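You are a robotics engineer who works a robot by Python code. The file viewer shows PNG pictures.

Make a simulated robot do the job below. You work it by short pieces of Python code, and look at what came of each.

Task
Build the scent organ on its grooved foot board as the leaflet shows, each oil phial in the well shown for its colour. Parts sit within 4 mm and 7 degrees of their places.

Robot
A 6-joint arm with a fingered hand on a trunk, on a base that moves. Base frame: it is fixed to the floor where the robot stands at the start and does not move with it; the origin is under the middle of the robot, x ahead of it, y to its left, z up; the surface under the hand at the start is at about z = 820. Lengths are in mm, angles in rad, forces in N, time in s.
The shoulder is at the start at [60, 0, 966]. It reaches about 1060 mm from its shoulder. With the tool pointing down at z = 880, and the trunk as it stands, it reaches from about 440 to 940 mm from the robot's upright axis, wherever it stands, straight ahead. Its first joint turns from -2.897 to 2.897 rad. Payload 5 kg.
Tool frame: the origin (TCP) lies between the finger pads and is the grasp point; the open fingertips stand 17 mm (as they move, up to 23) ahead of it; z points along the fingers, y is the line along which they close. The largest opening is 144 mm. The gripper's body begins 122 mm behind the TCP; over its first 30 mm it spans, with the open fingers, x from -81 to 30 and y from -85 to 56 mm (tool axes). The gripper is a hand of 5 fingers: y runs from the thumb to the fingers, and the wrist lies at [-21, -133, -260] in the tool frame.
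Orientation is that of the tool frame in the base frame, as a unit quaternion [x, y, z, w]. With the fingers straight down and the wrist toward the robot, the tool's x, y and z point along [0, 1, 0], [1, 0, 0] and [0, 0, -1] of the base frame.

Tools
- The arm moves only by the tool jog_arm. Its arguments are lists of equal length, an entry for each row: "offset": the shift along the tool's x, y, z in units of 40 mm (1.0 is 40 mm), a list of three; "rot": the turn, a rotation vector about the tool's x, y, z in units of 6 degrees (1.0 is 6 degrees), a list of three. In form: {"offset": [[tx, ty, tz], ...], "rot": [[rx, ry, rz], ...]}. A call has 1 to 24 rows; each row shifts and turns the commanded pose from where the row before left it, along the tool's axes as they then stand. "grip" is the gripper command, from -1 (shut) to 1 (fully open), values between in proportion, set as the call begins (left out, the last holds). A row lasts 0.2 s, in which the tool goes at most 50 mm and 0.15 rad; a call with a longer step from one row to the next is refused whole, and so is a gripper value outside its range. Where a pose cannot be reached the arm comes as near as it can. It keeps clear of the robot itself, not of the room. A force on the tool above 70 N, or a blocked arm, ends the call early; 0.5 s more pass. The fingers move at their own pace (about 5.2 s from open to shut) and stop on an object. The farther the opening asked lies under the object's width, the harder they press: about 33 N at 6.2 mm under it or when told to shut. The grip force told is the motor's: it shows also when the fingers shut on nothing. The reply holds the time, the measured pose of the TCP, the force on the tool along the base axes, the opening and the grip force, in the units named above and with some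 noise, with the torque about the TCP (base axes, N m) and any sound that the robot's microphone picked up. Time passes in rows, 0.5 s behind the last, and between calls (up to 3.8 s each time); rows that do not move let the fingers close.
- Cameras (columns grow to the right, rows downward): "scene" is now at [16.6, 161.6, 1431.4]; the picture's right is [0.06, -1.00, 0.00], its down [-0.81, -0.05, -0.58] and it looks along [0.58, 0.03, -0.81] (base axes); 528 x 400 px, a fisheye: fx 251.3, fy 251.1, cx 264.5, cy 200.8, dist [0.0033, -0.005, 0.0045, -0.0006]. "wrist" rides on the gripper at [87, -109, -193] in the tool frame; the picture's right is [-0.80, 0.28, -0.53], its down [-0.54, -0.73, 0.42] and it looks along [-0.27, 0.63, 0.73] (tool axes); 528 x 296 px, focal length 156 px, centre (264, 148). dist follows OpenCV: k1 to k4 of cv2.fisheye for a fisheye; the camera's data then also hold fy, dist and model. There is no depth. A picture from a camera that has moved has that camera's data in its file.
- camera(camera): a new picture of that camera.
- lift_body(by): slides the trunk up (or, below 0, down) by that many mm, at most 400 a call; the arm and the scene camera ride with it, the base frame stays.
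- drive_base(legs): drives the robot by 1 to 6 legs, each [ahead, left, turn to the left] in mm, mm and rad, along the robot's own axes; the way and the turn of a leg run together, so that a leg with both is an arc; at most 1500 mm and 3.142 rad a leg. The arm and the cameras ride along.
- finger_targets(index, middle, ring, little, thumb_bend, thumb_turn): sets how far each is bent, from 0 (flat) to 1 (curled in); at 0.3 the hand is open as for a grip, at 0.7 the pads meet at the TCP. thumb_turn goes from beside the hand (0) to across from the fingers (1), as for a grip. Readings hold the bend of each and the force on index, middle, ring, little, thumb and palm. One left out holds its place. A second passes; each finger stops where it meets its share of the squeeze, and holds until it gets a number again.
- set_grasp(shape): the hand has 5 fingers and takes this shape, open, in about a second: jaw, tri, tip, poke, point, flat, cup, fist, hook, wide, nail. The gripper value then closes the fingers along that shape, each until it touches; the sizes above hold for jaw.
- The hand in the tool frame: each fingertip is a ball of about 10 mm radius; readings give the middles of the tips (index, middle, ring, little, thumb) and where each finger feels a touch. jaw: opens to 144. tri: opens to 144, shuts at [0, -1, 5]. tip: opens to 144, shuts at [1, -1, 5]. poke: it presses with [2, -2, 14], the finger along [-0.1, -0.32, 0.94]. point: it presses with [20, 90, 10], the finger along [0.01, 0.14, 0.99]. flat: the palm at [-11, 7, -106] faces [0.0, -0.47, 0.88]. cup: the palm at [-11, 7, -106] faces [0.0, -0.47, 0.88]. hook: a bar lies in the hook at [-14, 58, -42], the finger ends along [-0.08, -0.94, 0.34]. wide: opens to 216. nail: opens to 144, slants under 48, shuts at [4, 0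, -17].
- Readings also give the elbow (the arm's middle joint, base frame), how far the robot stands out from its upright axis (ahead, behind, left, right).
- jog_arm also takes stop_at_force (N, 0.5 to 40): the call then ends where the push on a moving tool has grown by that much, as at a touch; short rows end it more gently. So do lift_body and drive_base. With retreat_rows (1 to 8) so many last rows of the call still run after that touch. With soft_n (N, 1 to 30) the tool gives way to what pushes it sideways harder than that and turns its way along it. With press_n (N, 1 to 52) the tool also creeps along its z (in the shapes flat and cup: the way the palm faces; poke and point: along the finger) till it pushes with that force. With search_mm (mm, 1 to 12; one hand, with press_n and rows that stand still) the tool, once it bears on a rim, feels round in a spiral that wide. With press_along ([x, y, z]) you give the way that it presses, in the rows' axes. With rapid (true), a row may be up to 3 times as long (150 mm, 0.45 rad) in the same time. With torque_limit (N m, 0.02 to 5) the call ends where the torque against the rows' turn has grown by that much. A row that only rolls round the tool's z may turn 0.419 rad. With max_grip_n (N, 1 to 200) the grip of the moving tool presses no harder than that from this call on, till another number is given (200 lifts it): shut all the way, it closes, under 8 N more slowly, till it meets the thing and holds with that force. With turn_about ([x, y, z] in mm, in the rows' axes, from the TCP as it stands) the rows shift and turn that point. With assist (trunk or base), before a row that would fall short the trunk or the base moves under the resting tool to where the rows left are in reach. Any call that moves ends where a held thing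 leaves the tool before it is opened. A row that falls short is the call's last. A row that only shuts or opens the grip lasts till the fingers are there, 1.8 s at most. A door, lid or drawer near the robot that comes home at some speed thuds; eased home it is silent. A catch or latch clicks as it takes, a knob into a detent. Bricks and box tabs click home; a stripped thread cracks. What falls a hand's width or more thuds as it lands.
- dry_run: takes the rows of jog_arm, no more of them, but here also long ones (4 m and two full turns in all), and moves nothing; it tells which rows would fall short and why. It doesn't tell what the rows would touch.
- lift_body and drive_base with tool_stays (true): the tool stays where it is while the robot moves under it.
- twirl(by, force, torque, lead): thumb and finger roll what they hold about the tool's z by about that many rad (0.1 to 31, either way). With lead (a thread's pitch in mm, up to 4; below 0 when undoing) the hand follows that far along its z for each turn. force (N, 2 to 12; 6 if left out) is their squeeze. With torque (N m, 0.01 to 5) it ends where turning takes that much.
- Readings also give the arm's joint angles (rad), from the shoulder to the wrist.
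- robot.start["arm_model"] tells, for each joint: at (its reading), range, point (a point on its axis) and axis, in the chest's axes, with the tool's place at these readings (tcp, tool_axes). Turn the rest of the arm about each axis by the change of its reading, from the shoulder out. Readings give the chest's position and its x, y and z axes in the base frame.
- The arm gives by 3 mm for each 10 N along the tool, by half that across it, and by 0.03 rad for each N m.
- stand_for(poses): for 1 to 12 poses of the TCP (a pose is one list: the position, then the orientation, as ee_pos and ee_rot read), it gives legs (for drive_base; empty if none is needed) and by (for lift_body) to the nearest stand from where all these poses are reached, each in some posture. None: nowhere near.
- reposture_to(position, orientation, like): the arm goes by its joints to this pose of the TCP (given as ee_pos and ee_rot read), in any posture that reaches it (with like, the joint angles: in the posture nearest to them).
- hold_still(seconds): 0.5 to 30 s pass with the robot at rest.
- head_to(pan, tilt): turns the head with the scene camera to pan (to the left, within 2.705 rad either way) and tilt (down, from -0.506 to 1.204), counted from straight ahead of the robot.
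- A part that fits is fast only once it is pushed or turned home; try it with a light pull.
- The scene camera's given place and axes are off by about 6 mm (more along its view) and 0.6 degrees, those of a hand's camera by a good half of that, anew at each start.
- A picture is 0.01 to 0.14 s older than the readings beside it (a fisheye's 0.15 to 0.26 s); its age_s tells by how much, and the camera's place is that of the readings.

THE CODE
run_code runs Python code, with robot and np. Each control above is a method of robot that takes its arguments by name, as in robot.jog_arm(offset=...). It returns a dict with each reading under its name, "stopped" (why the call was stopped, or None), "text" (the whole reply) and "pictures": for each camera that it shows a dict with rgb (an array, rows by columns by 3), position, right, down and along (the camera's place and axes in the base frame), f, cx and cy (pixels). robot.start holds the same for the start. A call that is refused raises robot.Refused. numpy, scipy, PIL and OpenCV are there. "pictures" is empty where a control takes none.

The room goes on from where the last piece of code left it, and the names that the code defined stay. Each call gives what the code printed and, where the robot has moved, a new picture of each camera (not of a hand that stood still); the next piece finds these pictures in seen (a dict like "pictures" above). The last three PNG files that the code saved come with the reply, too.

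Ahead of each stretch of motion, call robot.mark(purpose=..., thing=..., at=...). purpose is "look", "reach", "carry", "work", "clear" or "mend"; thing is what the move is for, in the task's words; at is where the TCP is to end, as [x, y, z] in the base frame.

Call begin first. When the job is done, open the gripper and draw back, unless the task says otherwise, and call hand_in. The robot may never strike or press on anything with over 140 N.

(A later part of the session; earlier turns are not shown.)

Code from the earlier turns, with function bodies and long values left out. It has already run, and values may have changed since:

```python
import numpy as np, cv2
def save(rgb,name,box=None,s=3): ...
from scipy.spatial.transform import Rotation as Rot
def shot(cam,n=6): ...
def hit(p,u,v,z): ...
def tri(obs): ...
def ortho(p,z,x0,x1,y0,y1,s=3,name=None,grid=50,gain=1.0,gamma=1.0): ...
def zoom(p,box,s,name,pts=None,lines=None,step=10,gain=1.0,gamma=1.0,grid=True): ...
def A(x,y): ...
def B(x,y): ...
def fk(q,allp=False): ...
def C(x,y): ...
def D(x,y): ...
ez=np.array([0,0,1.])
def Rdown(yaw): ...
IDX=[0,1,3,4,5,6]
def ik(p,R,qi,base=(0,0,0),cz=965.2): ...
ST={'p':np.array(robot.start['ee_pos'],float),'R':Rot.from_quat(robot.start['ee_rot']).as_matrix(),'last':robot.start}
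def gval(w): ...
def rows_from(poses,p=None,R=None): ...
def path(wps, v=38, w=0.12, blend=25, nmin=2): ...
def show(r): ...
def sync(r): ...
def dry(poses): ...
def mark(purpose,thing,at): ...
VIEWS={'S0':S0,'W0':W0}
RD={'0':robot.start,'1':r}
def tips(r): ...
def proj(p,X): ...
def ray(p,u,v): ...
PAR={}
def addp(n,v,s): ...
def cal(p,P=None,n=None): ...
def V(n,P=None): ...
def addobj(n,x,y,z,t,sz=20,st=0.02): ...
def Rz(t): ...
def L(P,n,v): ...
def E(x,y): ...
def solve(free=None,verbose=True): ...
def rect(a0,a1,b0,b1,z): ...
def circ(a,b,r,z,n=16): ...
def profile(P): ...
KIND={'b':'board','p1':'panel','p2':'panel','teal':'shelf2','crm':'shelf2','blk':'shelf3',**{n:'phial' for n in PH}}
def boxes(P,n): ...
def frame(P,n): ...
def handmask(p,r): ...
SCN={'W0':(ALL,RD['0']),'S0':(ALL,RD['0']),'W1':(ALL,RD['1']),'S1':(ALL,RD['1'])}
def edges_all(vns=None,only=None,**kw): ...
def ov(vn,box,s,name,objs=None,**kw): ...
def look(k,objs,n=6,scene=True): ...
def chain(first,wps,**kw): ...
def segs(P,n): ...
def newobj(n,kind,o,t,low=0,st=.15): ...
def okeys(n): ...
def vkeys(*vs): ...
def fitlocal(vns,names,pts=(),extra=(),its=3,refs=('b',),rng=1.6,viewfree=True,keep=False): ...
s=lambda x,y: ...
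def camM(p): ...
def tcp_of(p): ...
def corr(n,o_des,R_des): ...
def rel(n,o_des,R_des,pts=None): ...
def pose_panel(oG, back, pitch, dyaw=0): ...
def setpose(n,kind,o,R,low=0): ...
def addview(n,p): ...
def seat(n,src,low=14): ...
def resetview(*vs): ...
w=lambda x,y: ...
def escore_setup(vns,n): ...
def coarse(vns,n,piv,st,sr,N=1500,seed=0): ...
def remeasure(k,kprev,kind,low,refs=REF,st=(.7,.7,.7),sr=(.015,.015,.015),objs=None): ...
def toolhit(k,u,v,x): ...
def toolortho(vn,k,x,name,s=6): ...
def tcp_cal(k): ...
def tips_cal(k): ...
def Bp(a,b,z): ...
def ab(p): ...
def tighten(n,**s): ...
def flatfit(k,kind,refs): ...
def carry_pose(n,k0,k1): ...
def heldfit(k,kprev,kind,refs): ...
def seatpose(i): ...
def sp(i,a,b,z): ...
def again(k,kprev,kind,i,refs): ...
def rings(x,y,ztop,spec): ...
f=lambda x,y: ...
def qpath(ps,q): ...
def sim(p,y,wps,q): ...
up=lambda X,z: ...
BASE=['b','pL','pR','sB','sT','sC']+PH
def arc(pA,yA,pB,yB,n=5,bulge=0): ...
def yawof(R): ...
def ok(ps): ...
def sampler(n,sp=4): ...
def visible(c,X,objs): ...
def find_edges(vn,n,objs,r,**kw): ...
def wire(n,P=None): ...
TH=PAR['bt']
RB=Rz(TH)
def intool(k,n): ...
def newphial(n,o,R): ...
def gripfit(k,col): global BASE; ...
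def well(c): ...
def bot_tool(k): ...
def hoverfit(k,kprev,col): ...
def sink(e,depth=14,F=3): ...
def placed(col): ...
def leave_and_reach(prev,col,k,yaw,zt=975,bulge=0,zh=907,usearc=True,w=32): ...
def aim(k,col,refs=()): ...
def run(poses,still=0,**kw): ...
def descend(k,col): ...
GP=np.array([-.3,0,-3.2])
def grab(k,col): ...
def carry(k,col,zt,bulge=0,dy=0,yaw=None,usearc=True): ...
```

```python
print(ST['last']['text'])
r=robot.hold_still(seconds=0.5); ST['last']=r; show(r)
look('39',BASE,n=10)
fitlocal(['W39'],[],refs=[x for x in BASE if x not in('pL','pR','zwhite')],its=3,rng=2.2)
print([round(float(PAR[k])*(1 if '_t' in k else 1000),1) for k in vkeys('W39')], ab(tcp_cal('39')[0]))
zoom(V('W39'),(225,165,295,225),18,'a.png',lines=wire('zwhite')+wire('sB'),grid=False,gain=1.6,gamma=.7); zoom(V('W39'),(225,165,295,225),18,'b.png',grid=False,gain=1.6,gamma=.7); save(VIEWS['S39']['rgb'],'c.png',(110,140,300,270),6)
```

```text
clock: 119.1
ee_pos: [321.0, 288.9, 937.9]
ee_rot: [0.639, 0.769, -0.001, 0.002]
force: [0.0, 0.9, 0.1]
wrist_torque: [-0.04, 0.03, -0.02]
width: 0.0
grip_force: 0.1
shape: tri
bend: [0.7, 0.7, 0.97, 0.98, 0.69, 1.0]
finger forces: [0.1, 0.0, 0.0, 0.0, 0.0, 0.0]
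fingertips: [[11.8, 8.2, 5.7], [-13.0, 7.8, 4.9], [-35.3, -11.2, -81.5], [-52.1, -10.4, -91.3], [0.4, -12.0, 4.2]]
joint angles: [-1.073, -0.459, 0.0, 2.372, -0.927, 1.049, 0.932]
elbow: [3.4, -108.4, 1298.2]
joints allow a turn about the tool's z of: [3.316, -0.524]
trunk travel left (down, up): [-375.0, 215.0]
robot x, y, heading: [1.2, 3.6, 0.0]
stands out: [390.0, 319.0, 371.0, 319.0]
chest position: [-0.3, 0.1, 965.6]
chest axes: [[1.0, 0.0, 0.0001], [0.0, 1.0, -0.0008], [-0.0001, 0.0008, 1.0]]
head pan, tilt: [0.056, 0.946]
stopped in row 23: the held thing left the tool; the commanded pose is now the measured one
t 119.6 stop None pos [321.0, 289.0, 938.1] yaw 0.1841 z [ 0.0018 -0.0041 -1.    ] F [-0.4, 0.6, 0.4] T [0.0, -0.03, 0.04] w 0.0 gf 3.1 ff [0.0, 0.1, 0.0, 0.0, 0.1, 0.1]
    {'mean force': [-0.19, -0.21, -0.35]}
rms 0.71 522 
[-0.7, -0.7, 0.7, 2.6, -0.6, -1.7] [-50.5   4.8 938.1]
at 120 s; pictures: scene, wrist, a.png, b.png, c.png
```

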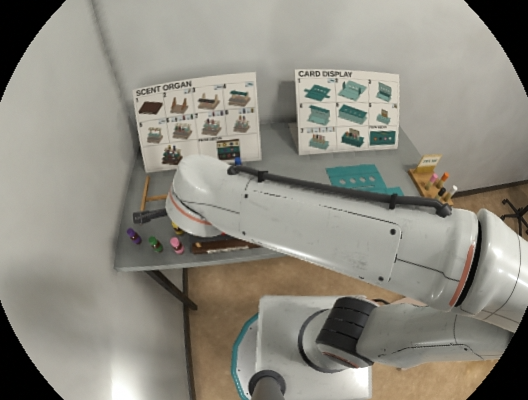

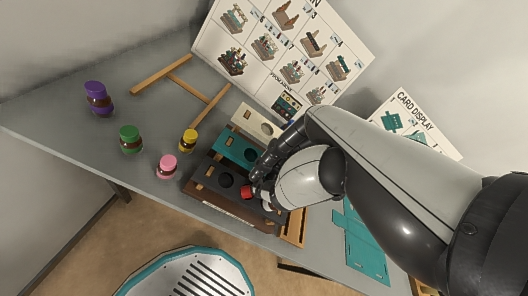

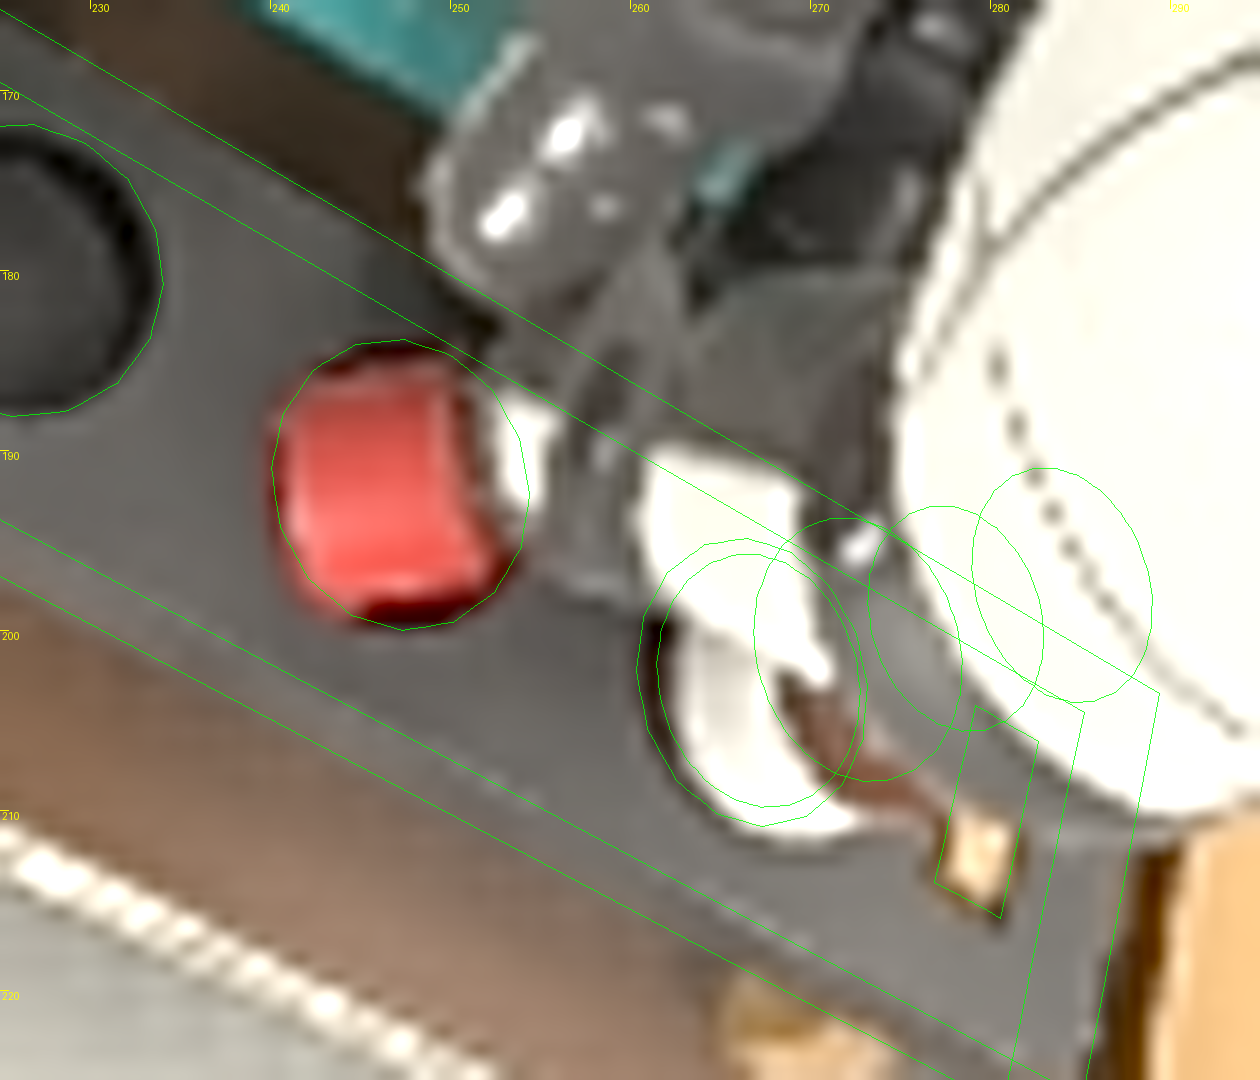

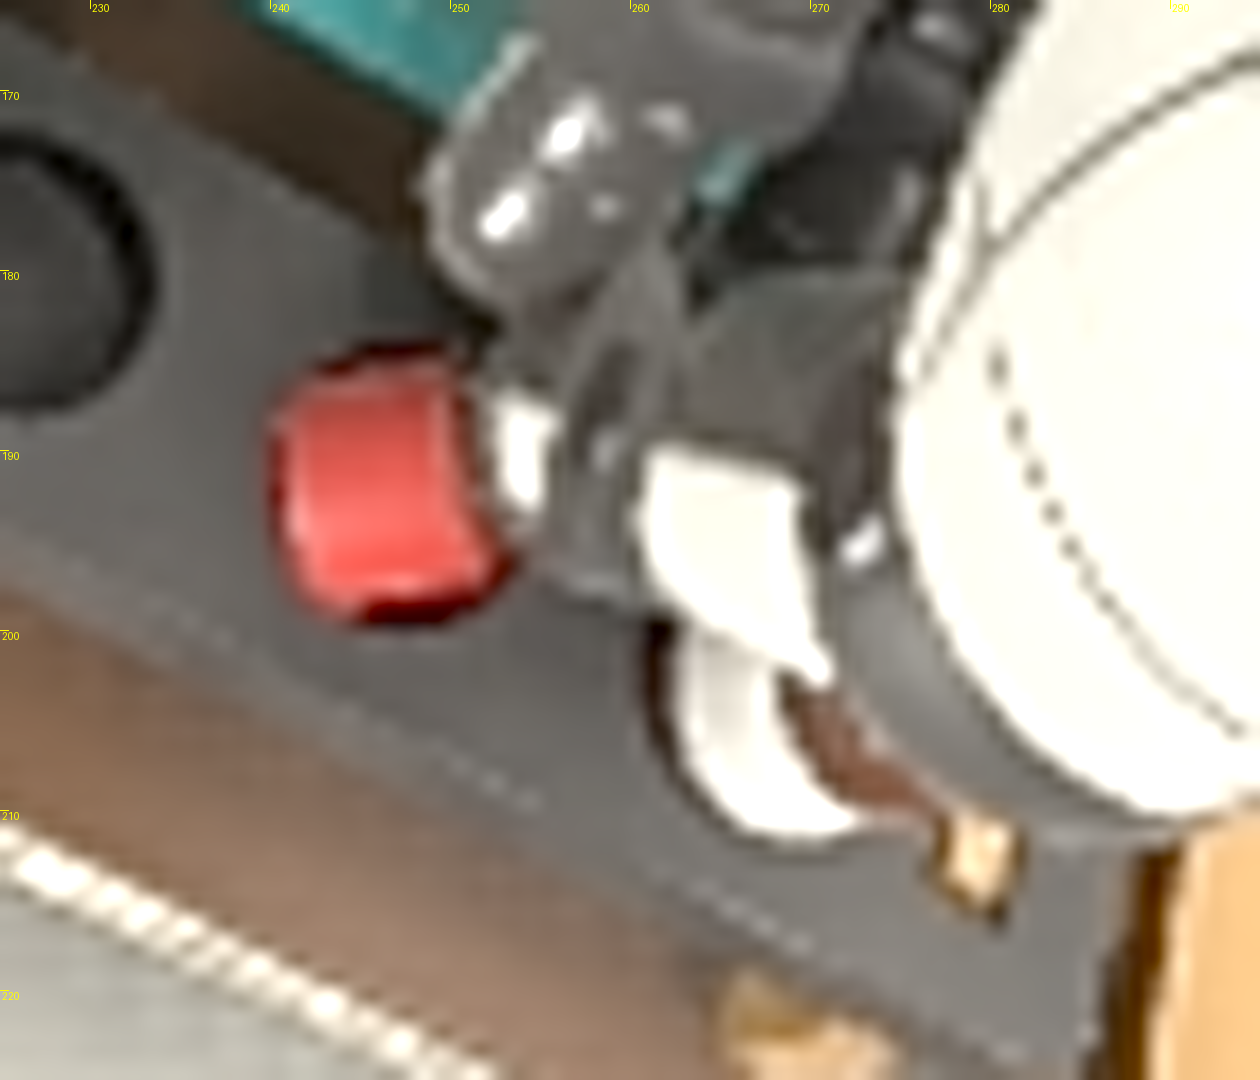

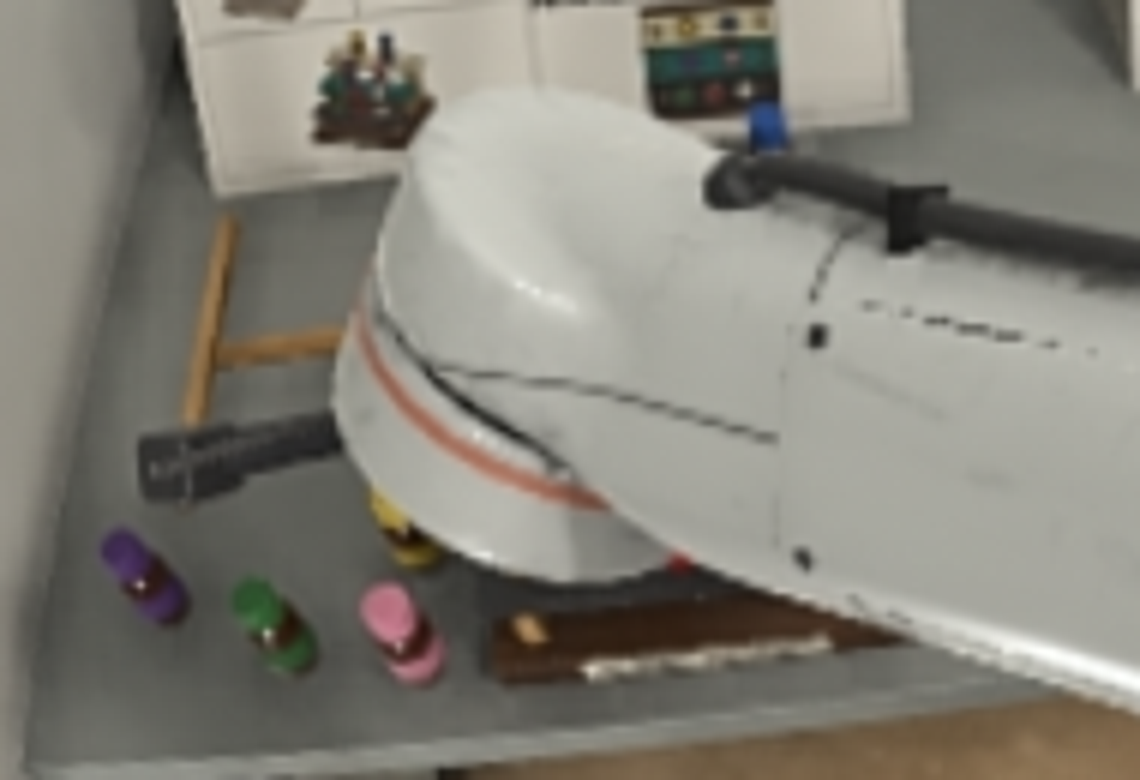

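```python
mark('mend','red oil phial',ST['p']+[0,0,14])
p0=ST['p'].copy()
r=run([(p0+[0,0,h],ST['R']) for h in (8,14)],still=5,grip=gval(44)); print(r['fingertips'])
look('40',BASE,n=10,scene=False)
fitlocal(['W40'],[],refs=[x for x in BASE if x not in('pL','pR','zwhite')],its=3,rng=2.2); print(ab(tcp_cal('40')[0]))
zoom(V('W40'),(225,165,295,225),18,'a.png',lines=wire('zwhite')+wire('sB'),grid=False,gain=1.4,gamma=.7); zoom(V('W40'),(225,165,295,225),18,'b.png',grid=False,gain=1.4,gamma=.7)
```

```text
t 121.8 stop None pos [320.9, 289.6, 952.4] yaw 0.1826 z [ 0.0018 -0.0041 -1.    ] F [-0.4, -0.2, 0.2] T [-0.01, 0.01, 0.01] w 43.7 gf 0.1 ff [0.0, 0.0, 0.1, 0.1, 0.0, 0.0]
    {'mean force': [0.02, -0.07, 0.05], "joints allow a turn about the tool's z of": [3.316, -0.524]}
[[12.5, 32.2, 6.5], [-12.4, 32.3, 4.7], [-34.7, -10.1, -78.4], [-50.6, -12.7, -86.7], [0.4, -34.0, 3.5]]
rms 0.72 515 
[-50.1   4.9 951.8]
at 122 s; pictures: scene, wrist, a.png, b.png
```

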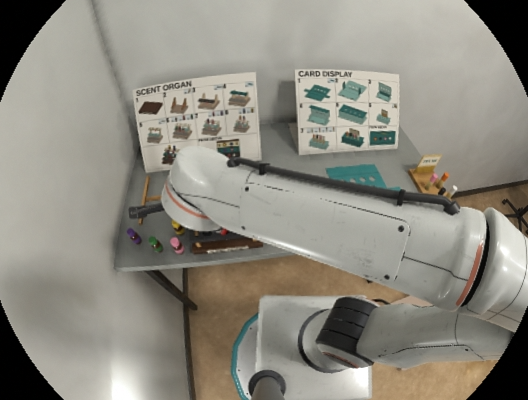

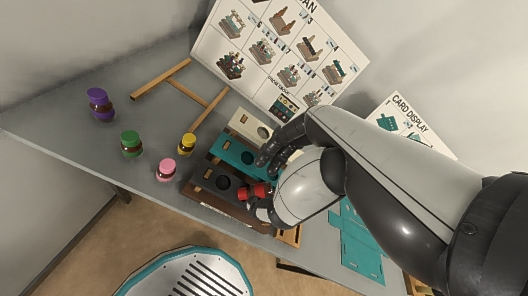

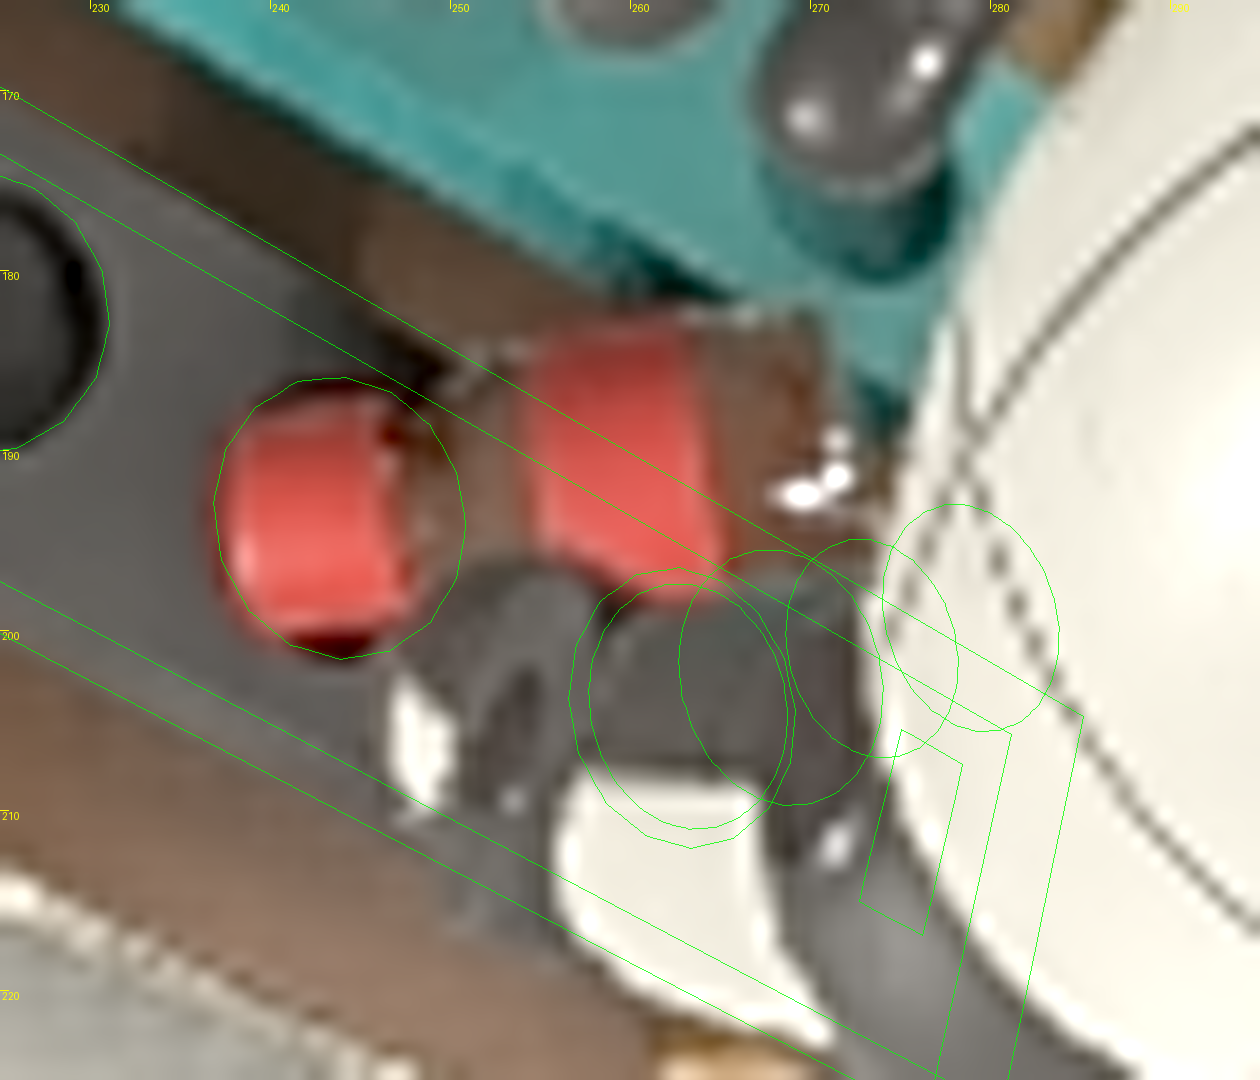

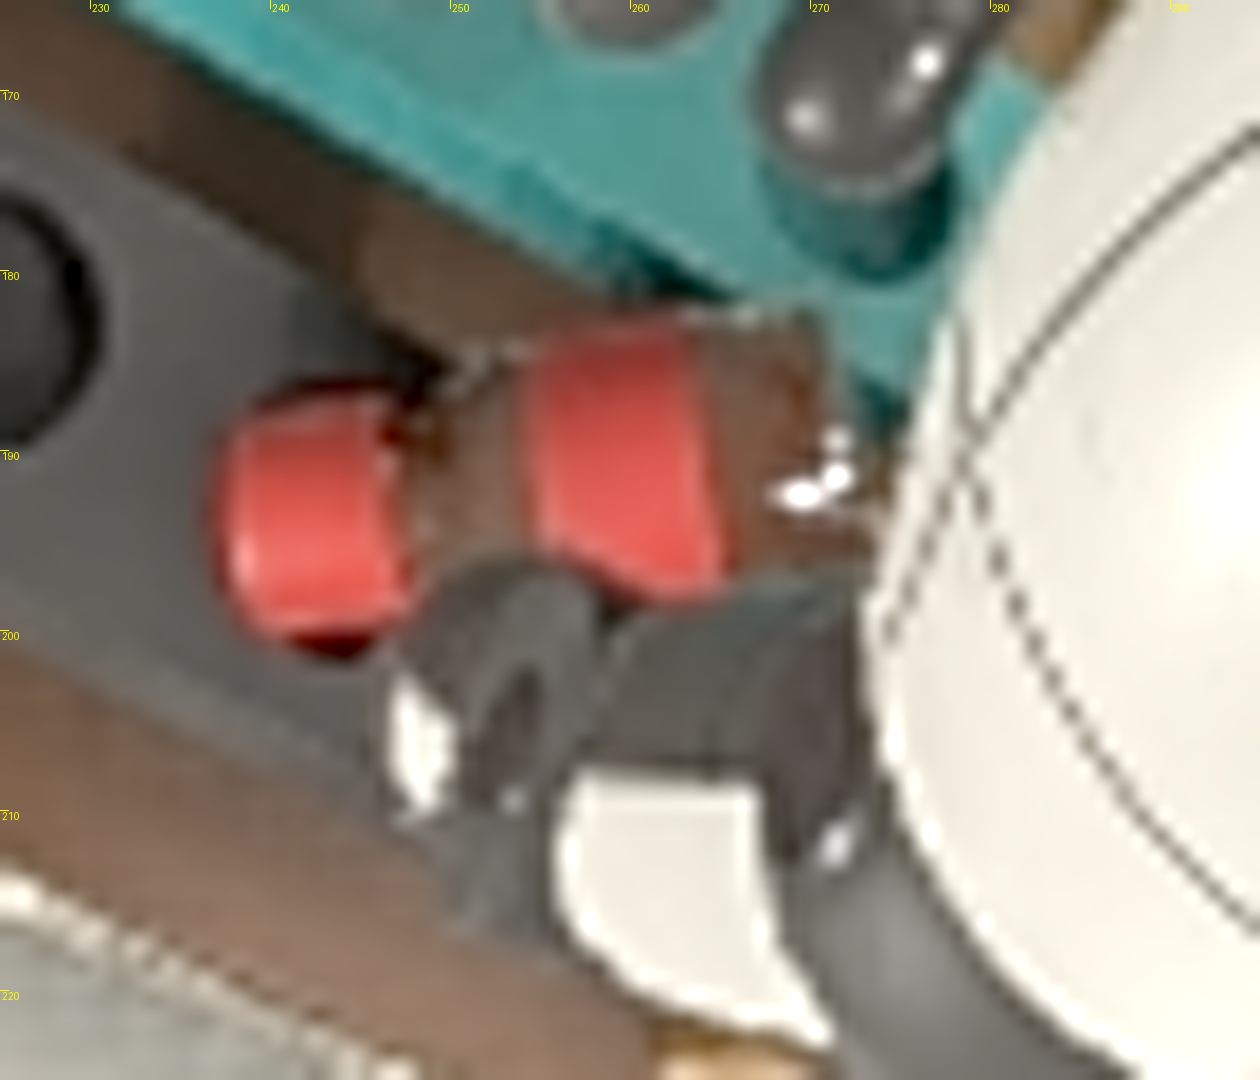

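```python
_frame1=frame; AXO=set()
def frame(P,n):
    if n in AXO: return np.array([P[n+'x'],P[n+'y'],P[n+'z']]),Rz(P[n+'ra'])@cv2.Rodrigues(np.array([0,P[n+'rb'],0.]))[0]
    return _frame1(P,n)
def axobj(n,o,zdir):
    newobj(n,'phial',o,0); AXO.add(n); zdir=np.array(zdir)/np.linalg.norm(zdir)
    PAR[n+'ra']=np.arctan2(zdir[1],zdir[0]); PAR[n+'rb']=np.arccos(zdir[2]); tighten(n,x=6,y=6,z=4,t=.001,ra=.3,rb=.3)
def desc(n):
    o,R=frame(PAR,n); u=-RB.T@R[:,2]; print(n,'cap',ab(o),'bottom',ab(L(PAR,n,[0,0,-60])),'heading',np.degrees(np.arctan2(u[1],u[0])).round(1),'elev',np.degrees(np.arcsin(u[2])).round(1))
w40=V('W40')
c0=hit(w40,238.6,194.3,879); cands=[(abs(np.linalg.norm(hit(w40,271.5,189,z)-c0)-60),z) for z in range(885,935)]; print(sorted(cands)[:6])
axobj('rx',c0,c0-hit(w40,271.5,189,910)); desc('rx')
for v in('W40','W39'): SCN[v]=(BASE+['rx'],SCN[v][1])
_hm=handmask
def handmask(p,r):
    m=_hm(p,r)
    return cv2.erode(m,np.ones((3,3),np.uint8)) if p.get('model')!='fisheye' else m
fitlocal(['W40','W39'],['rx'],refs=(),viewfree=False,its=4); desc('rx')
def wire2(n): return wire(n)+[L(PAR,n,rings(0,0,0,[(12.5,-60)])[0])]
zoom(w40,(225,165,295,225),18,'a.png',lines=wire2('rx')+wire('sT'),grid=False,gain=1.4,gamma=.7)
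```

```text
[(np.float64(0.06282706072978783), 920), (np.float64(0.06655039621361425), 909), (np.float64(0.06673945476724441), 910), (np.float64(0.06979257833124564), 919), (np.float64(0.1736531146290332), 911), (np.float64(0.17603199665329328), 918)]
rx cap [-57.9  10.5 879. ] bottom [-32.1 -34.  910. ] heading -59.9 elev 31.1
rms 0.68 76 rxx 313.1±1; rxy 290.8±0.6; rxz 884.3±2; rxt 1.142e-24±0.001; rxra 2.209±0.02; rxrb 2.53±0.02
rx cap [-57.9   8.6 884.3] bottom [-43.  -22.5 933.4] heading -64.3 elev 55.0
at 122 s; pictures: a.png
```

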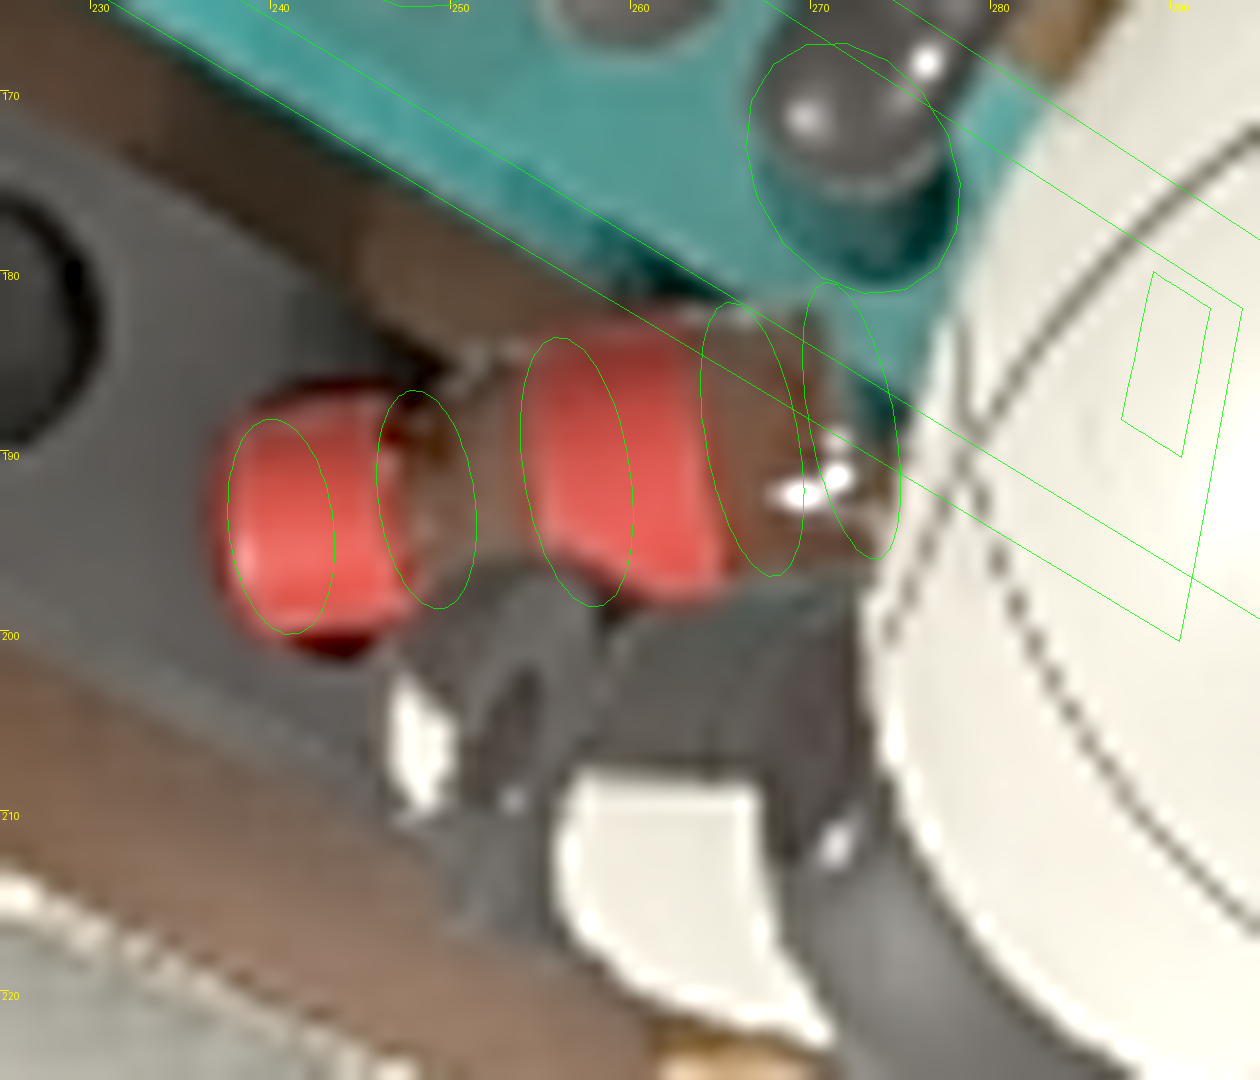

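```python
def cylpts(n,ns=24):
    t=np.linspace(0,2*np.pi,ns,endpoint=False); o=[]
    for s_,r_ in [(s,10.3) for s in (0,2,4,6,8,10,12,14,16)]+[(s,12.5) for s in range(23,61,2)]+[(60,12.5)]: o.append(np.stack([r_*np.cos(t),r_*np.sin(t),-s_+0*t],1))
    return L(PAR,n,np.concatenate(o))
def sd_box(X,o,R,lo,hi):
    q=(X-o)@R; c=(np.array(lo)+hi)/2; h=(np.array(hi)-lo)/2; d=np.abs(q-c)-h; return np.linalg.norm(np.maximum(d,0),axis=-1)+np.minimum(d.max(-1),0)
def sd_cyl(X,o,R,r,z0,z1):
    q=(X-o)@R; d=np.stack([np.hypot(q[...,0],q[...,1])-r,np.abs(q[...,2]-(z0+z1)/2)-(z1-z0)/2],-1); return np.linalg.norm(np.maximum(d,0),axis=-1)+np.minimum(d.max(-1),0)
def sd(X,n):
    o,R=frame(PAR,n)
    if KIND[n]=='phial': return np.minimum(sd_cyl(X,o,R,10.3,-20,0),sd_cyl(X,o,R,12.5,-60,-22))
    d=np.min([sd_box(X,o,R,lo,hi) for lo,hi in boxes(PAR,n)],0)
    if n=='sB': d=np.maximum(d,-sd_cyl(X,o,R,14,-9,50))
    return d
for zc in (874,877,880,883):
    for zb in (905,910,915,920,925):
        c0=hit(w40,238.9,194.0,zc); c1=hit(w40,264.7,190.0,zb-(zb-zc)/6); axobj('rx',c0,c0-c1); X=cylpts('rx'); u=frame(PAR,'rx')[1][:,2]
        print(zc,zb,'len %.1f'%np.linalg.norm(c1-c0),'tilt %.0f'%np.degrees(np.arcsin(u@ray(w40,264.7,190))),{n:round(float(sd(X,n).min()),1) for n in('sB','sT','zwhite')})
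ov('W40',(170,85,310,240),8,'a.png',objs=['sB','sT','sC'],gain=1.2)
```

```text
874 905 len 47.7 tilt -1 {'sB': -1.8, 'sT': -3.2, 'zwhite': -2.7}
874 910 len 47.9 tilt 5 {'sB': -1.2, 'sT': 0.3, 'zwhite': -2.1}
874 915 len 48.6 tilt 11 {'sB': -0.5, 'sT': 4.5, 'zwhite': -2.0}
874 920 len 49.8 tilt 17 {'sB': -0.4, 'sT': 8.2, 'zwhite': -0.9}
874 925 len 51.5 tilt 22 {'sB': -0.6, 'sT': 11.3, 'zwhite': 1.1}
877 905 len 47.3 tilt -5 {'sB': 0.1, 'sT': -3.2, 'zwhite': -2.7}
877 910 len 47.2 tilt 2 {'sB': 0.1, 'sT': 0.1, 'zwhite': -2.2}
877 915 len 47.6 tilt 8 {'sB': 0.0, 'sT': 4.7, 'zwhite': -2.3}
877 920 len 48.5 tilt 14 {'sB': -0.1, 'sT': 8.6, 'zwhite': -1.4}
877 925 len 50.0 tilt 19 {'sB': -0.2, 'sT': 11.8, 'zwhite': 0.5}
880 905 len 47.1 tilt -8 {'sB': 0.2, 'sT': -3.1, 'zwhite': -2.7}
880 910 len 46.6 tilt -2 {'sB': 0.4, 'sT': 0.1, 'zwhite': -2.0}
880 915 len 46.8 tilt 5 {'sB': 0.5, 'sT': 4.8, 'zwhite': -2.5}
880 920 len 47.5 tilt 11 {'sB': 0.6, 'sT': 9.1, 'zwhite': -1.7}
880 925 len 48.7 tilt 17 {'sB': 0.6, 'sT': 12.4, 'zwhite': 0.1}
883 905 len 47.0 tilt -11 {'sB': 0.4, 'sT': -3.0, 'zwhite': -2.7}
883 910 len 46.3 tilt -5 {'sB': 0.8, 'sT': 0.1, 'zwhite': -1.9}
883 915 len 46.1 tilt 1 {'sB': 1.1, 'sT': 4.9, 'zwhite': -2.6}
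883 920 len 46.5 tilt 8 {'sB': 1.4, 'sT': 9.4, 'zwhite': -2.0}
883 925 len 47.4 tilt 14 {'sB': 1.9, 'sT': 13.0, 'zwhite': -0.4}
at 122 s; pictures: a.png
```

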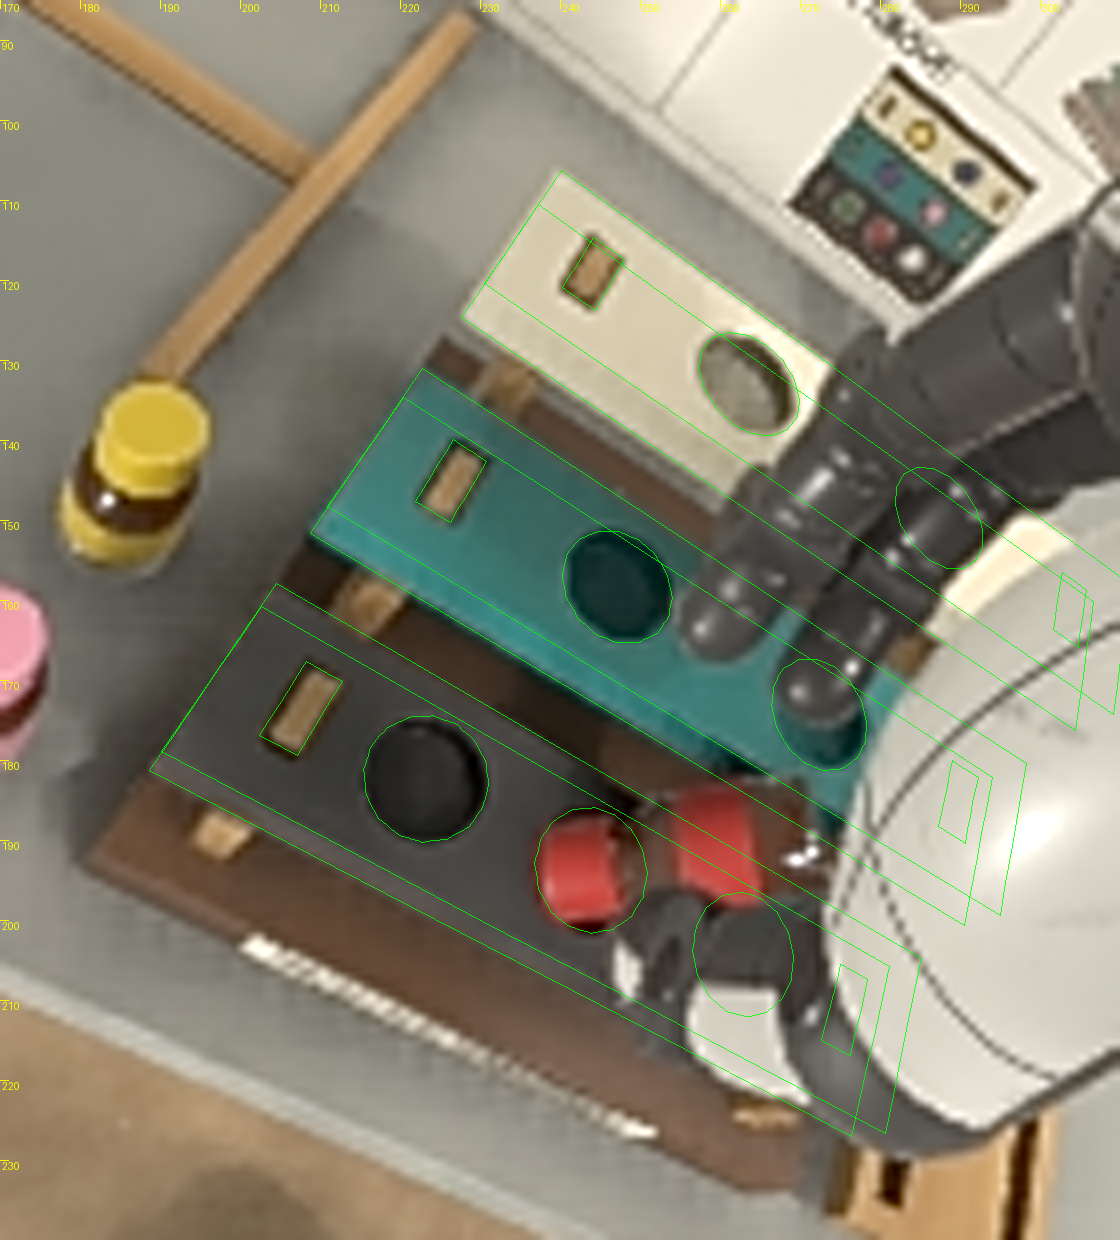

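```python
c0=hit(w40,238.3,194.1,877); c1=hit(w40,264.9,190.0,904.5); axobj('rx',c0,c0-c1); desc('rx')
ow=well('white')+[0,0,51]; setpose('zwhite','phial',ow+RB@[-2.2,-2,0],np.eye(3))
def handpts(w,shape='tri'):
    yt=w/2+10; C=[]
    def ch(ps,rs):
        for i in range(len(ps)-1):
            k=int(np.linalg.norm(np.subtract(ps[i],ps[i+1]))//4)+2
            for t in np.linspace(0,1,k): C.append(np.r_[np.array(ps[i])*(1-t)+np.array(ps[i+1])*t,rs[i]*(1-t)+rs[i+1]*t])
    ch([(12.3,yt,5.7),(13,yt+13,-10.5),(13,32+.8*yt,-39),(14,40,-95)],[9.5,10,11,13])
    if shape=='tri': ch([(-12.4,yt,5.5),(-12,yt+23,-12),(-11,40+.7*yt,-36),(-10,42,-92)],[9.5,10,11,13])
    else: ch([(-12,-10,-76),(-12,-5,-50),(-12,26,-49),(-10,42,-92)],[10,10,11,13])
    ch([(-35,-10,-78),(-35,-5,-53),(-35,25,-52),(-33,40,-95)],[10,10,11,13]); ch([(-52,-11,-88),(-56,-5,-63),(-61,22,-62),(-62,35,-100)],[10,10,11,16])
    y=-yt-1.5; ch([(0,y,4),(2,y-16,-15),(0,y*.5-36,-60),(0,-52,-90),(0,-55,-125)],[9.5,14,15,22,24])
    for x in(12,-22,-58): ch([(x,30,-110),(x*.7-6,-55,-170)],[22,26])
    ch([(-21,-60,-170),(-21,-133,-260)],[40,48]); ch([(-21,-80,-200),(87,-109,-193)],[16,30])
    return np.array(C)
OBST=['b','sB','sT','sC','pL','pR','zwhite','pink','yellow','green','purple','blue']
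def sdall(X,obst=None):
    D={n:sd(X,n) for n in (obst or OBST)}; o,R=frame(PAR,'b')
    D['table']=sd_box(X,o,R,[-110,-800,-50],[450,347,820-o[2]]); D['wall']=347-((X-o)@R)[...,1]; D['rack']=sd_box(X,o,R,[-84,-188,-25],[84,-118,834-o[2]])
    return D
def clear(p,R,w,shape='tri',obst=None):
    H=handpts(w,shape); D=sdall(p+H[:,:3]@R.T,obst); D={n:float((d-H[:,3]).min()) for n,d in D.items()}; n=min(D,key=D.get); return D[n],n,D
o_,R_=frame(PAR,'rx'); u=-R_[:,2]; n0=np.cross(ez,u); n0/=np.linalg.norm(n0); w0=np.cross(u,n0); print(RB.T@n0,RB.T@w0)
def grasp(s,phi,beta,sg):
    n=n0*np.cos(phi)+w0*np.sin(phi); w=w0*np.cos(phi)-n0*np.sin(phi); w=w*np.cos(beta)+u*np.sin(beta)
    R=np.stack([np.cross(sg*n,-w),sg*n,-w],1); return o_+u*s-R@[0,-1,4.8],R
for shape,betas in(('tri',[0,15,30,90]),('tip',[0,20,40])):
  for sg in(1,-1):
    for be in betas:
        res=[]
        for s_ in range(8,58,3):
            for ph in range(-40,61,10) if be<90 else range(-180,180,15):
                p,R=grasp(s_,np.radians(ph),np.radians(be),sg); c=clear(p,R,(32 if s_>18 else 28)-(9 if be==90 else 0),shape,['sB','sT','zwhite','sC']); res.append((round(c[0],1),s_,ph,c[1]))
        print(shape,sg,be,sorted(res)[::-1][:5])
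```

```text
rx cap [-57.1  10.5 877. ] bottom [-33.1 -32.7 911. ] heading -61.0 elev 34.5
[0.87491205 0.48428185 0.        ] [-0.27460942  0.49611418  0.82368706]
tri 1 0 [(-3.7, 29, 30, 'sT'), (-4.5, 35, 20, 'zwhite'), (-4.5, 32, 30, 'zwhite'), (-4.9, 26, 30, 'sT'), (-5.6, 32, 20, 'sT')]
tri 1 15 [(-4.7, 32, 30, 'zwhite'), (-5.6, 29, 40, 'sB'), (-6.4, 29, 30, 'sT'), (-6.7, 35, 20, 'sT'), (-7.1, 38, 20, 'zwhite')]
tri 1 30 [(-6.9, 29, 40, 'zwhite'), (-7.3, 26, 40, 'sB'), (-7.6, 32, 30, 'sT'), (-8.0, 35, 30, 'zwhite'), (-8.1, 38, 20, 'sT')]
tri 1 90 [(-10.4, 56, -150, 'zwhite'), (-10.9, 53, -150, 'zwhite'), (-11.0, 35, -135, 'zwhite'), (-12.2, 32, -135, 'zwhite'), (-12.3, 50, -150, 'zwhite')]
tri -1 0 [(-5.6, 8, 20, 'sB'), (-6.8, 11, 20, 'sB'), (-7.7, 8, 10, 'sT'), (-8.0, 14, 20, 'sB'), (-8.4, 8, 30, 'sB')]
tri -1 15 [(-6.0, 11, 20, 'sB'), (-6.3, 14, 20, 'sB'), (-7.3, 20, 20, 'sB'), (-7.5, 17, 20, 'sB'), (-7.7, 8, 20, 'sB')]
tri -1 30 [(-5.9, 17, 20, 'sB'), (-6.8, 20, 20, 'sT'), (-7.3, 14, 20, 'sB'), (-7.6, 23, 20, 'zwhite'), (-8.3, 20, 30, 'zwhite')]
tri -1 90 [(-10.4, 56, 30, 'zwhite'), (-10.9, 53, 30, 'zwhite'), (-11.0, 35, 45, 'zwhite'), (-12.2, 32, 45, 'zwhite'), (-12.3, 50, 30, 'zwhite')]
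tip 1 0 [(-0.9, 26, 20, 'sT'), (-2.0, 29, 20, 'sT'), (-2.5, 23, 20, 'sB'), (-2.6, 29, 30, 'sB'), (-3.1, 17, 10, 'sB')]
tip 1 20 [(-0.6, 26, 20, 'sB'), (-1.0, 29, 20, 'sT'), (-2.3, 32, 20, 'zwhite'), (-2.3, 23, 20, 'sB'), (-2.6, 29, 30, 'zwhite')]
tip 1 40 [(-0.6, 26, 20, 'sB'), (-1.2, 29, 20, 'zwhite'), (-2.3, 23, 20, 'sB'), (-3.4, 14, 10, 'sB'), (-3.5, 32, 20, 'zwhite')]
tip -1 0 [(-2.2, 14, 20, 'sT'), (-2.3, 56, 60, 'zwhite'), (-2.8, 17, 20, 'sT'), (-3.0, 17, 30, 'sB'), (-3.2, 11, 20, 'sB')]
tip -1 20 [(-1.0, 56, 60, 'sT'), (-1.5, 53, 60, 'zwhite'), (-2.1, 56, 50, 'zwhite'), (-3.8, 50, 60, 'zwhite'), (-4.5, 53, 50, 'zwhite')]
tip -1 40 [(-0.6, 56, 50, 'zwhite'), (-1.2, 50, 60, 'zwhite'), (-1.6, 53, 60, 'sT'), (-2.8, 53, 50, 'zwhite'), (-3.2, 56, 60, 'sT')]
at 122 s; pictures: none, as the robot has not moved
```

```python
from scipy.optimize import minimize
from functools import lru_cache
_hp=handpts
@lru_cache(None)
def handpts(w,shape='tri'):
    H=_hp(w,shape)
    if shape=='tip':
        k=(H[:,0]>12)&(H[:,0]<14.1)&(H[:,1]>0)&(H[:,2]>-96)&(H[:,3]<13.1); H[k,0]-=11.3*(H[k,2]+95)/100
    return H
def g2_(x,sg=1):
    p,R=grasp(x[0],np.radians(x[1]),np.radians(x[2]),sg); return p+R@[0,x[3],x[4]],R
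for shape,w in(('tri',29),('tip',29),('tip',25)):
  for sg in(1,-1):
    res=[]
    for s_ in (range(24,40,2) if w==29 else range(6,16,2)):
        for ph in range(0,46,5):
            for be in ((-15,0,15) if shape=='tri' else (-20,0,20,40)):
                for dz in (0,-2.5):
                    p,R=g2_([s_,ph,be,0,dz],sg); c=clear(p,R,w,shape,['sB','sT','zwhite']); res.append((round(c[0],1),s_,ph,be,dz,[round(c[2][n],1) for n in('sB','sT','zwhite')]))
    print(shape,w,sg); [print('  ',x) for x in sorted(res)[::-1][:6]]
```

```text
tri 29 1
   (-0.8, 30, 25, -15, -2.5, [1.4, -0.8, 0.7])
   (-1.0, 32, 25, -15, -2.5, [2.5, -0.9, -1.0])
   (-1.1, 30, 30, -15, -2.5, [-1.1, 1.3, -0.5])
   (-1.4, 30, 30, 0, -2.5, [0.4, -1.4, -1.2])
   (-1.4, 28, 25, -15, -2.5, [0.2, -1.4, 2.3])
   (-1.7, 26, 25, -15, -2.5, [-0.9, -1.7, 4.0])
tri 29 -1
   (-5.7, 26, 15, 0, -2.5, [-4.9, -5.7, -5.3])
   (-6.1, 30, 15, -15, -2.5, [-5.3, -5.9, -6.1])
   (-6.1, 24, 15, 0, -2.5, [-6.1, -5.4, -3.7])
   (-6.3, 24, 15, 15, -2.5, [-2.9, -6.3, -5.5])
   (-6.4, 28, 15, -15, -2.5, [-6.4, -5.7, -4.5])
   (-6.7, 26, 20, 0, -2.5, [-6.7, -3.1, -6.6])
tip 29 1
   (-0.7, 28, 30, 0, -2.5, [-0.7, -0.3, 0.5])
   (-0.8, 24, 25, 20, -2.5, [-0.8, -0.4, 3.8])
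   (-0.9, 28, 30, 20, -2.5, [-0.2, -0.4, -0.9])
   (-1.0, 26, 25, 0, -2.5, [-0.2, -1.0, 3.3])
   (-1.2, 30, 30, 0, -2.5, [0.4, -1.1, -1.2])
   (-1.2, 26, 25, 20, -2.5, [0.3, -1.2, 2.1])
tip 29 -1
   (-0.8, 28, 25, -20, -2.5, [-0.1, -0.8, 0.5])
   (-1.1, 26, 25, 0, -2.5, [-1.1, -0.6, 1.6])
   (-1.3, 28, 25, 0, -2.5, [0.1, -1.3, -0.1])
   (-1.3, 26, 25, -20, -2.5, [-1.3, -0.1, 2.2])
   (-1.5, 30, 25, -20, -2.5, [1.0, -1.5, -1.1])
   (-1.6, 28, 30, 0, -2.5, [-1.6, 0.8, -1.2])
tip 25 1
   (-1.6, 14, 10, 0, -2.5, [-1.3, -1.6, 17.1])
   (-1.7, 12, 5, -20, -2.5, [-1.6, -1.7, 20.7])
   (-2.1, 14, 10, -20, -2.5, [-2.1, -0.2, 17.9])
   (-2.5, 14, 15, 20, -2.5, [-2.5, -0.8, 14.9])
   (-2.5, 14, 5, -20, -2.5, [-0.5, -2.5, 19.0])
   (-2.5, 12, 10, 0, -2.5, [-2.5, -0.8, 18.7])
tip 25 -1
   (-3.9, 14, 15, 0, -2.5, [-3.9, -2.8, 14.2])
   (-4.1, 14, 15, -20, -2.5, [-4.1, -1.8, 14.8])
   (-4.2, 12, 10, -20, -2.5, [-3.6, -4.2, 17.6])
   (-4.7, 10, 10, -20, -2.5, [-4.7, -3.4, 19.2])
   (-4.7, 6, 5, -20, -2.5, [-4.7, -4.7, 23.7])
   (-4.8, 14, 15, 20, -2.5, [-4.0, -4.8, 13.4])
at 122 s; pictures: none, as the robot has not moved
```

```python
XG=[30,27,-10,0,-2]; pG,RG_=g2_(XG); print(ab(pG),(RB.T@RG_).round(2),{k:round(v,1) for k,v in clear(pG,RG_,29)[2].items() if v<30})
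def upright(X,head,tilt,s=30,dz=-2):
    # X: phial's foot; hand heading (board frame) and dip below level
    z=RB@[np.cos(head)*np.cos(tilt),np.sin(head)*np.cos(tilt),-np.sin(tilt)]; y=RB@[np.sin(head),-np.cos(head),0]; R=np.stack([np.cross(y,z),y,z],1)
    return X+[0,0,60-s]-R@[0,-1,4.8-dz],R
for hd in (-15,-20,-25,-30,-35,-45,-60):
    for tl in (0,10):
        p,R=upright(well('red')-[0,0,9],np.radians(hd),np.radians(tl)); c=clear(p,R,31); print(hd,tl,{k:round(v,1) for k,v in c[2].items() if v<25})
def ikall(p,R,base,cz):
    sols=[]
    for q5 in(-2,-.8,.8,2):
        for q6 in(-1,1):
            for q7 in(-2,0,2):
                q,e=ik(p,R,[-.5,0,0,1.9,q5,q6,q7],base,cz)
                if e<1 and not any(np.abs(q-s).max()<.05 for s in sols): sols.append(q)
    return [s[IDX].round(2).tolist() for s in sols]
pU,RU=upright(well('red')-[0,0,9],np.radians(-27),np.radians(8))
for base in((-300,0,0),(-400,0,0)):
    for cz in(965,1100):
        print(base,cz,ikall(pG,RG_,base,cz),ikall(pU,RU,base,cz))
def P7(p,R): return [float(v) for v in p]+[float(v) for v in Rot.from_matrix(R).as_quat()]
print(robot.stand_for(poses=[P7(pG,RG_),P7(pU,RU)])['text'])
print(RD['35']['joint angles'],RD['33']['joint angles'])
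```

```text
[-49.2  -8.1 898.6] [[-0.28  0.65  0.7 ]
 [ 0.67  0.66 -0.34]
 [-0.69  0.37 -0.62]] {'sB': 0.8, 'sT': -1.2, 'zwhite': -0.3}
-15 0 {'b': 20.1, 'sB': -1.0, 'sT': 15.0, 'pL': 18.5, 'zwhite': -2.2, 'table': 9.8}
-15 10 {'sB': -0.5, 'sT': 14.9, 'pL': 22.3, 'zwhite': -0.8}
-20 0 {'b': 18.7, 'sB': -1.0, 'sT': 12.7, 'pL': 15.9, 'zwhite': 0.4, 'table': 9.9}
-20 10 {'sB': -0.5, 'sT': 12.7, 'pL': 20.7, 'zwhite': 0.5}
-25 0 {'b': 16.0, 'sB': -0.9, 'sT': 10.6, 'pL': 13.3, 'zwhite': 2.6, 'table': 9.4}
-25 10 {'sB': -0.5, 'sT': 10.5, 'pL': 19.2, 'zwhite': 1.8, 'table': 24.8}
-30 0 {'b': 12.9, 'sB': -0.9, 'sT': 8.4, 'pL': 11.0, 'zwhite': 4.6, 'table': 8.7}
-30 10 {'b': 23.2, 'sB': -0.5, 'sT': 8.4, 'pL': 18.0, 'zwhite': 3.4, 'table': 23.8}
-35 0 {'b': 9.3, 'sB': -0.9, 'sT': 6.4, 'pL': 9.0, 'zwhite': 6.6, 'pink': 19.2, 'table': 7.9}
-35 10 {'b': 19.6, 'sB': -0.5, 'sT': 6.3, 'pL': 17.1, 'zwhite': 5.2, 'table': 22.7}
-45 0 {'b': 1.0, 'sB': -0.9, 'sT': 0.3, 'pL': 7.1, 'zwhite': 11.1, 'pink': 2.8, 'table': 6.1, 'wall': 16.6}
-45 10 {'b': 11.7, 'sB': -0.5, 'sT': -0.2, 'pL': 13.5, 'zwhite': 9.3, 'pink': 18.3, 'table': 20.4, 'wall': 16.9}
-60 0 {'b': -10.5, 'sB': -5.4, 'sT': -10.9, 'pL': -2.2, 'zwhite': 18.0, 'pink': -6.2, 'yellow': 20.8, 'green': -25.3, 'purple': -9.8, 'table': 1.2, 'wall': 1.6}
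-60 10 {'b': 3.0, 'sB': -2.8, 'sT': -11.2, 'pL': 1.9, 'zwhite': 16.0, 'pink': 10.4, 'green': -6.8, 'purple': 8.4, 'table': 18.0, 'wall': 1.9}
(-300, 0, 0) 965 [[-0.61, 0.12, 2.32, 0.68, -0.74, -0.93], [-0.61, 0.12, 2.32, -2.84, 0.74, 1.83]] [[-0.96, 0.81, 1.57, 2.6, -2.11, 1.48]]
(-300, 0, 0) 1100 [[-0.61, 0.48, 2.31, 0.65, -1.12, -0.61]] [[-0.96, 1.09, 1.46, -1.92, 2.03, -2.9], [-0.96, 1.09, 1.46, 2.58, -2.03, 1.6]]
(-400, 0, 0) 965 [[-0.49, 0.31, 2.05, 0.48, -0.62, -0.87]] [[-0.83, 0.96, 1.29, 2.46, -2.03, 1.28]]
(-400, 0, 0) 1100 [[-0.49, 0.61, 2.05, 0.48, -0.95, -0.65]] [[-0.83, 1.23, 1.16, 2.44, -1.99, 1.4]]
legs: [[75.0, -75.0, 0.0]]
by: 0.0
[0.234, 0.18, 0.0, 1.829, -0.428, 0.597, 0.258] [-0.929, -0.579, 0.0, 2.442, -0.824, 0.998, 0.745]
at 122 s; pictures: scene, wrist
```

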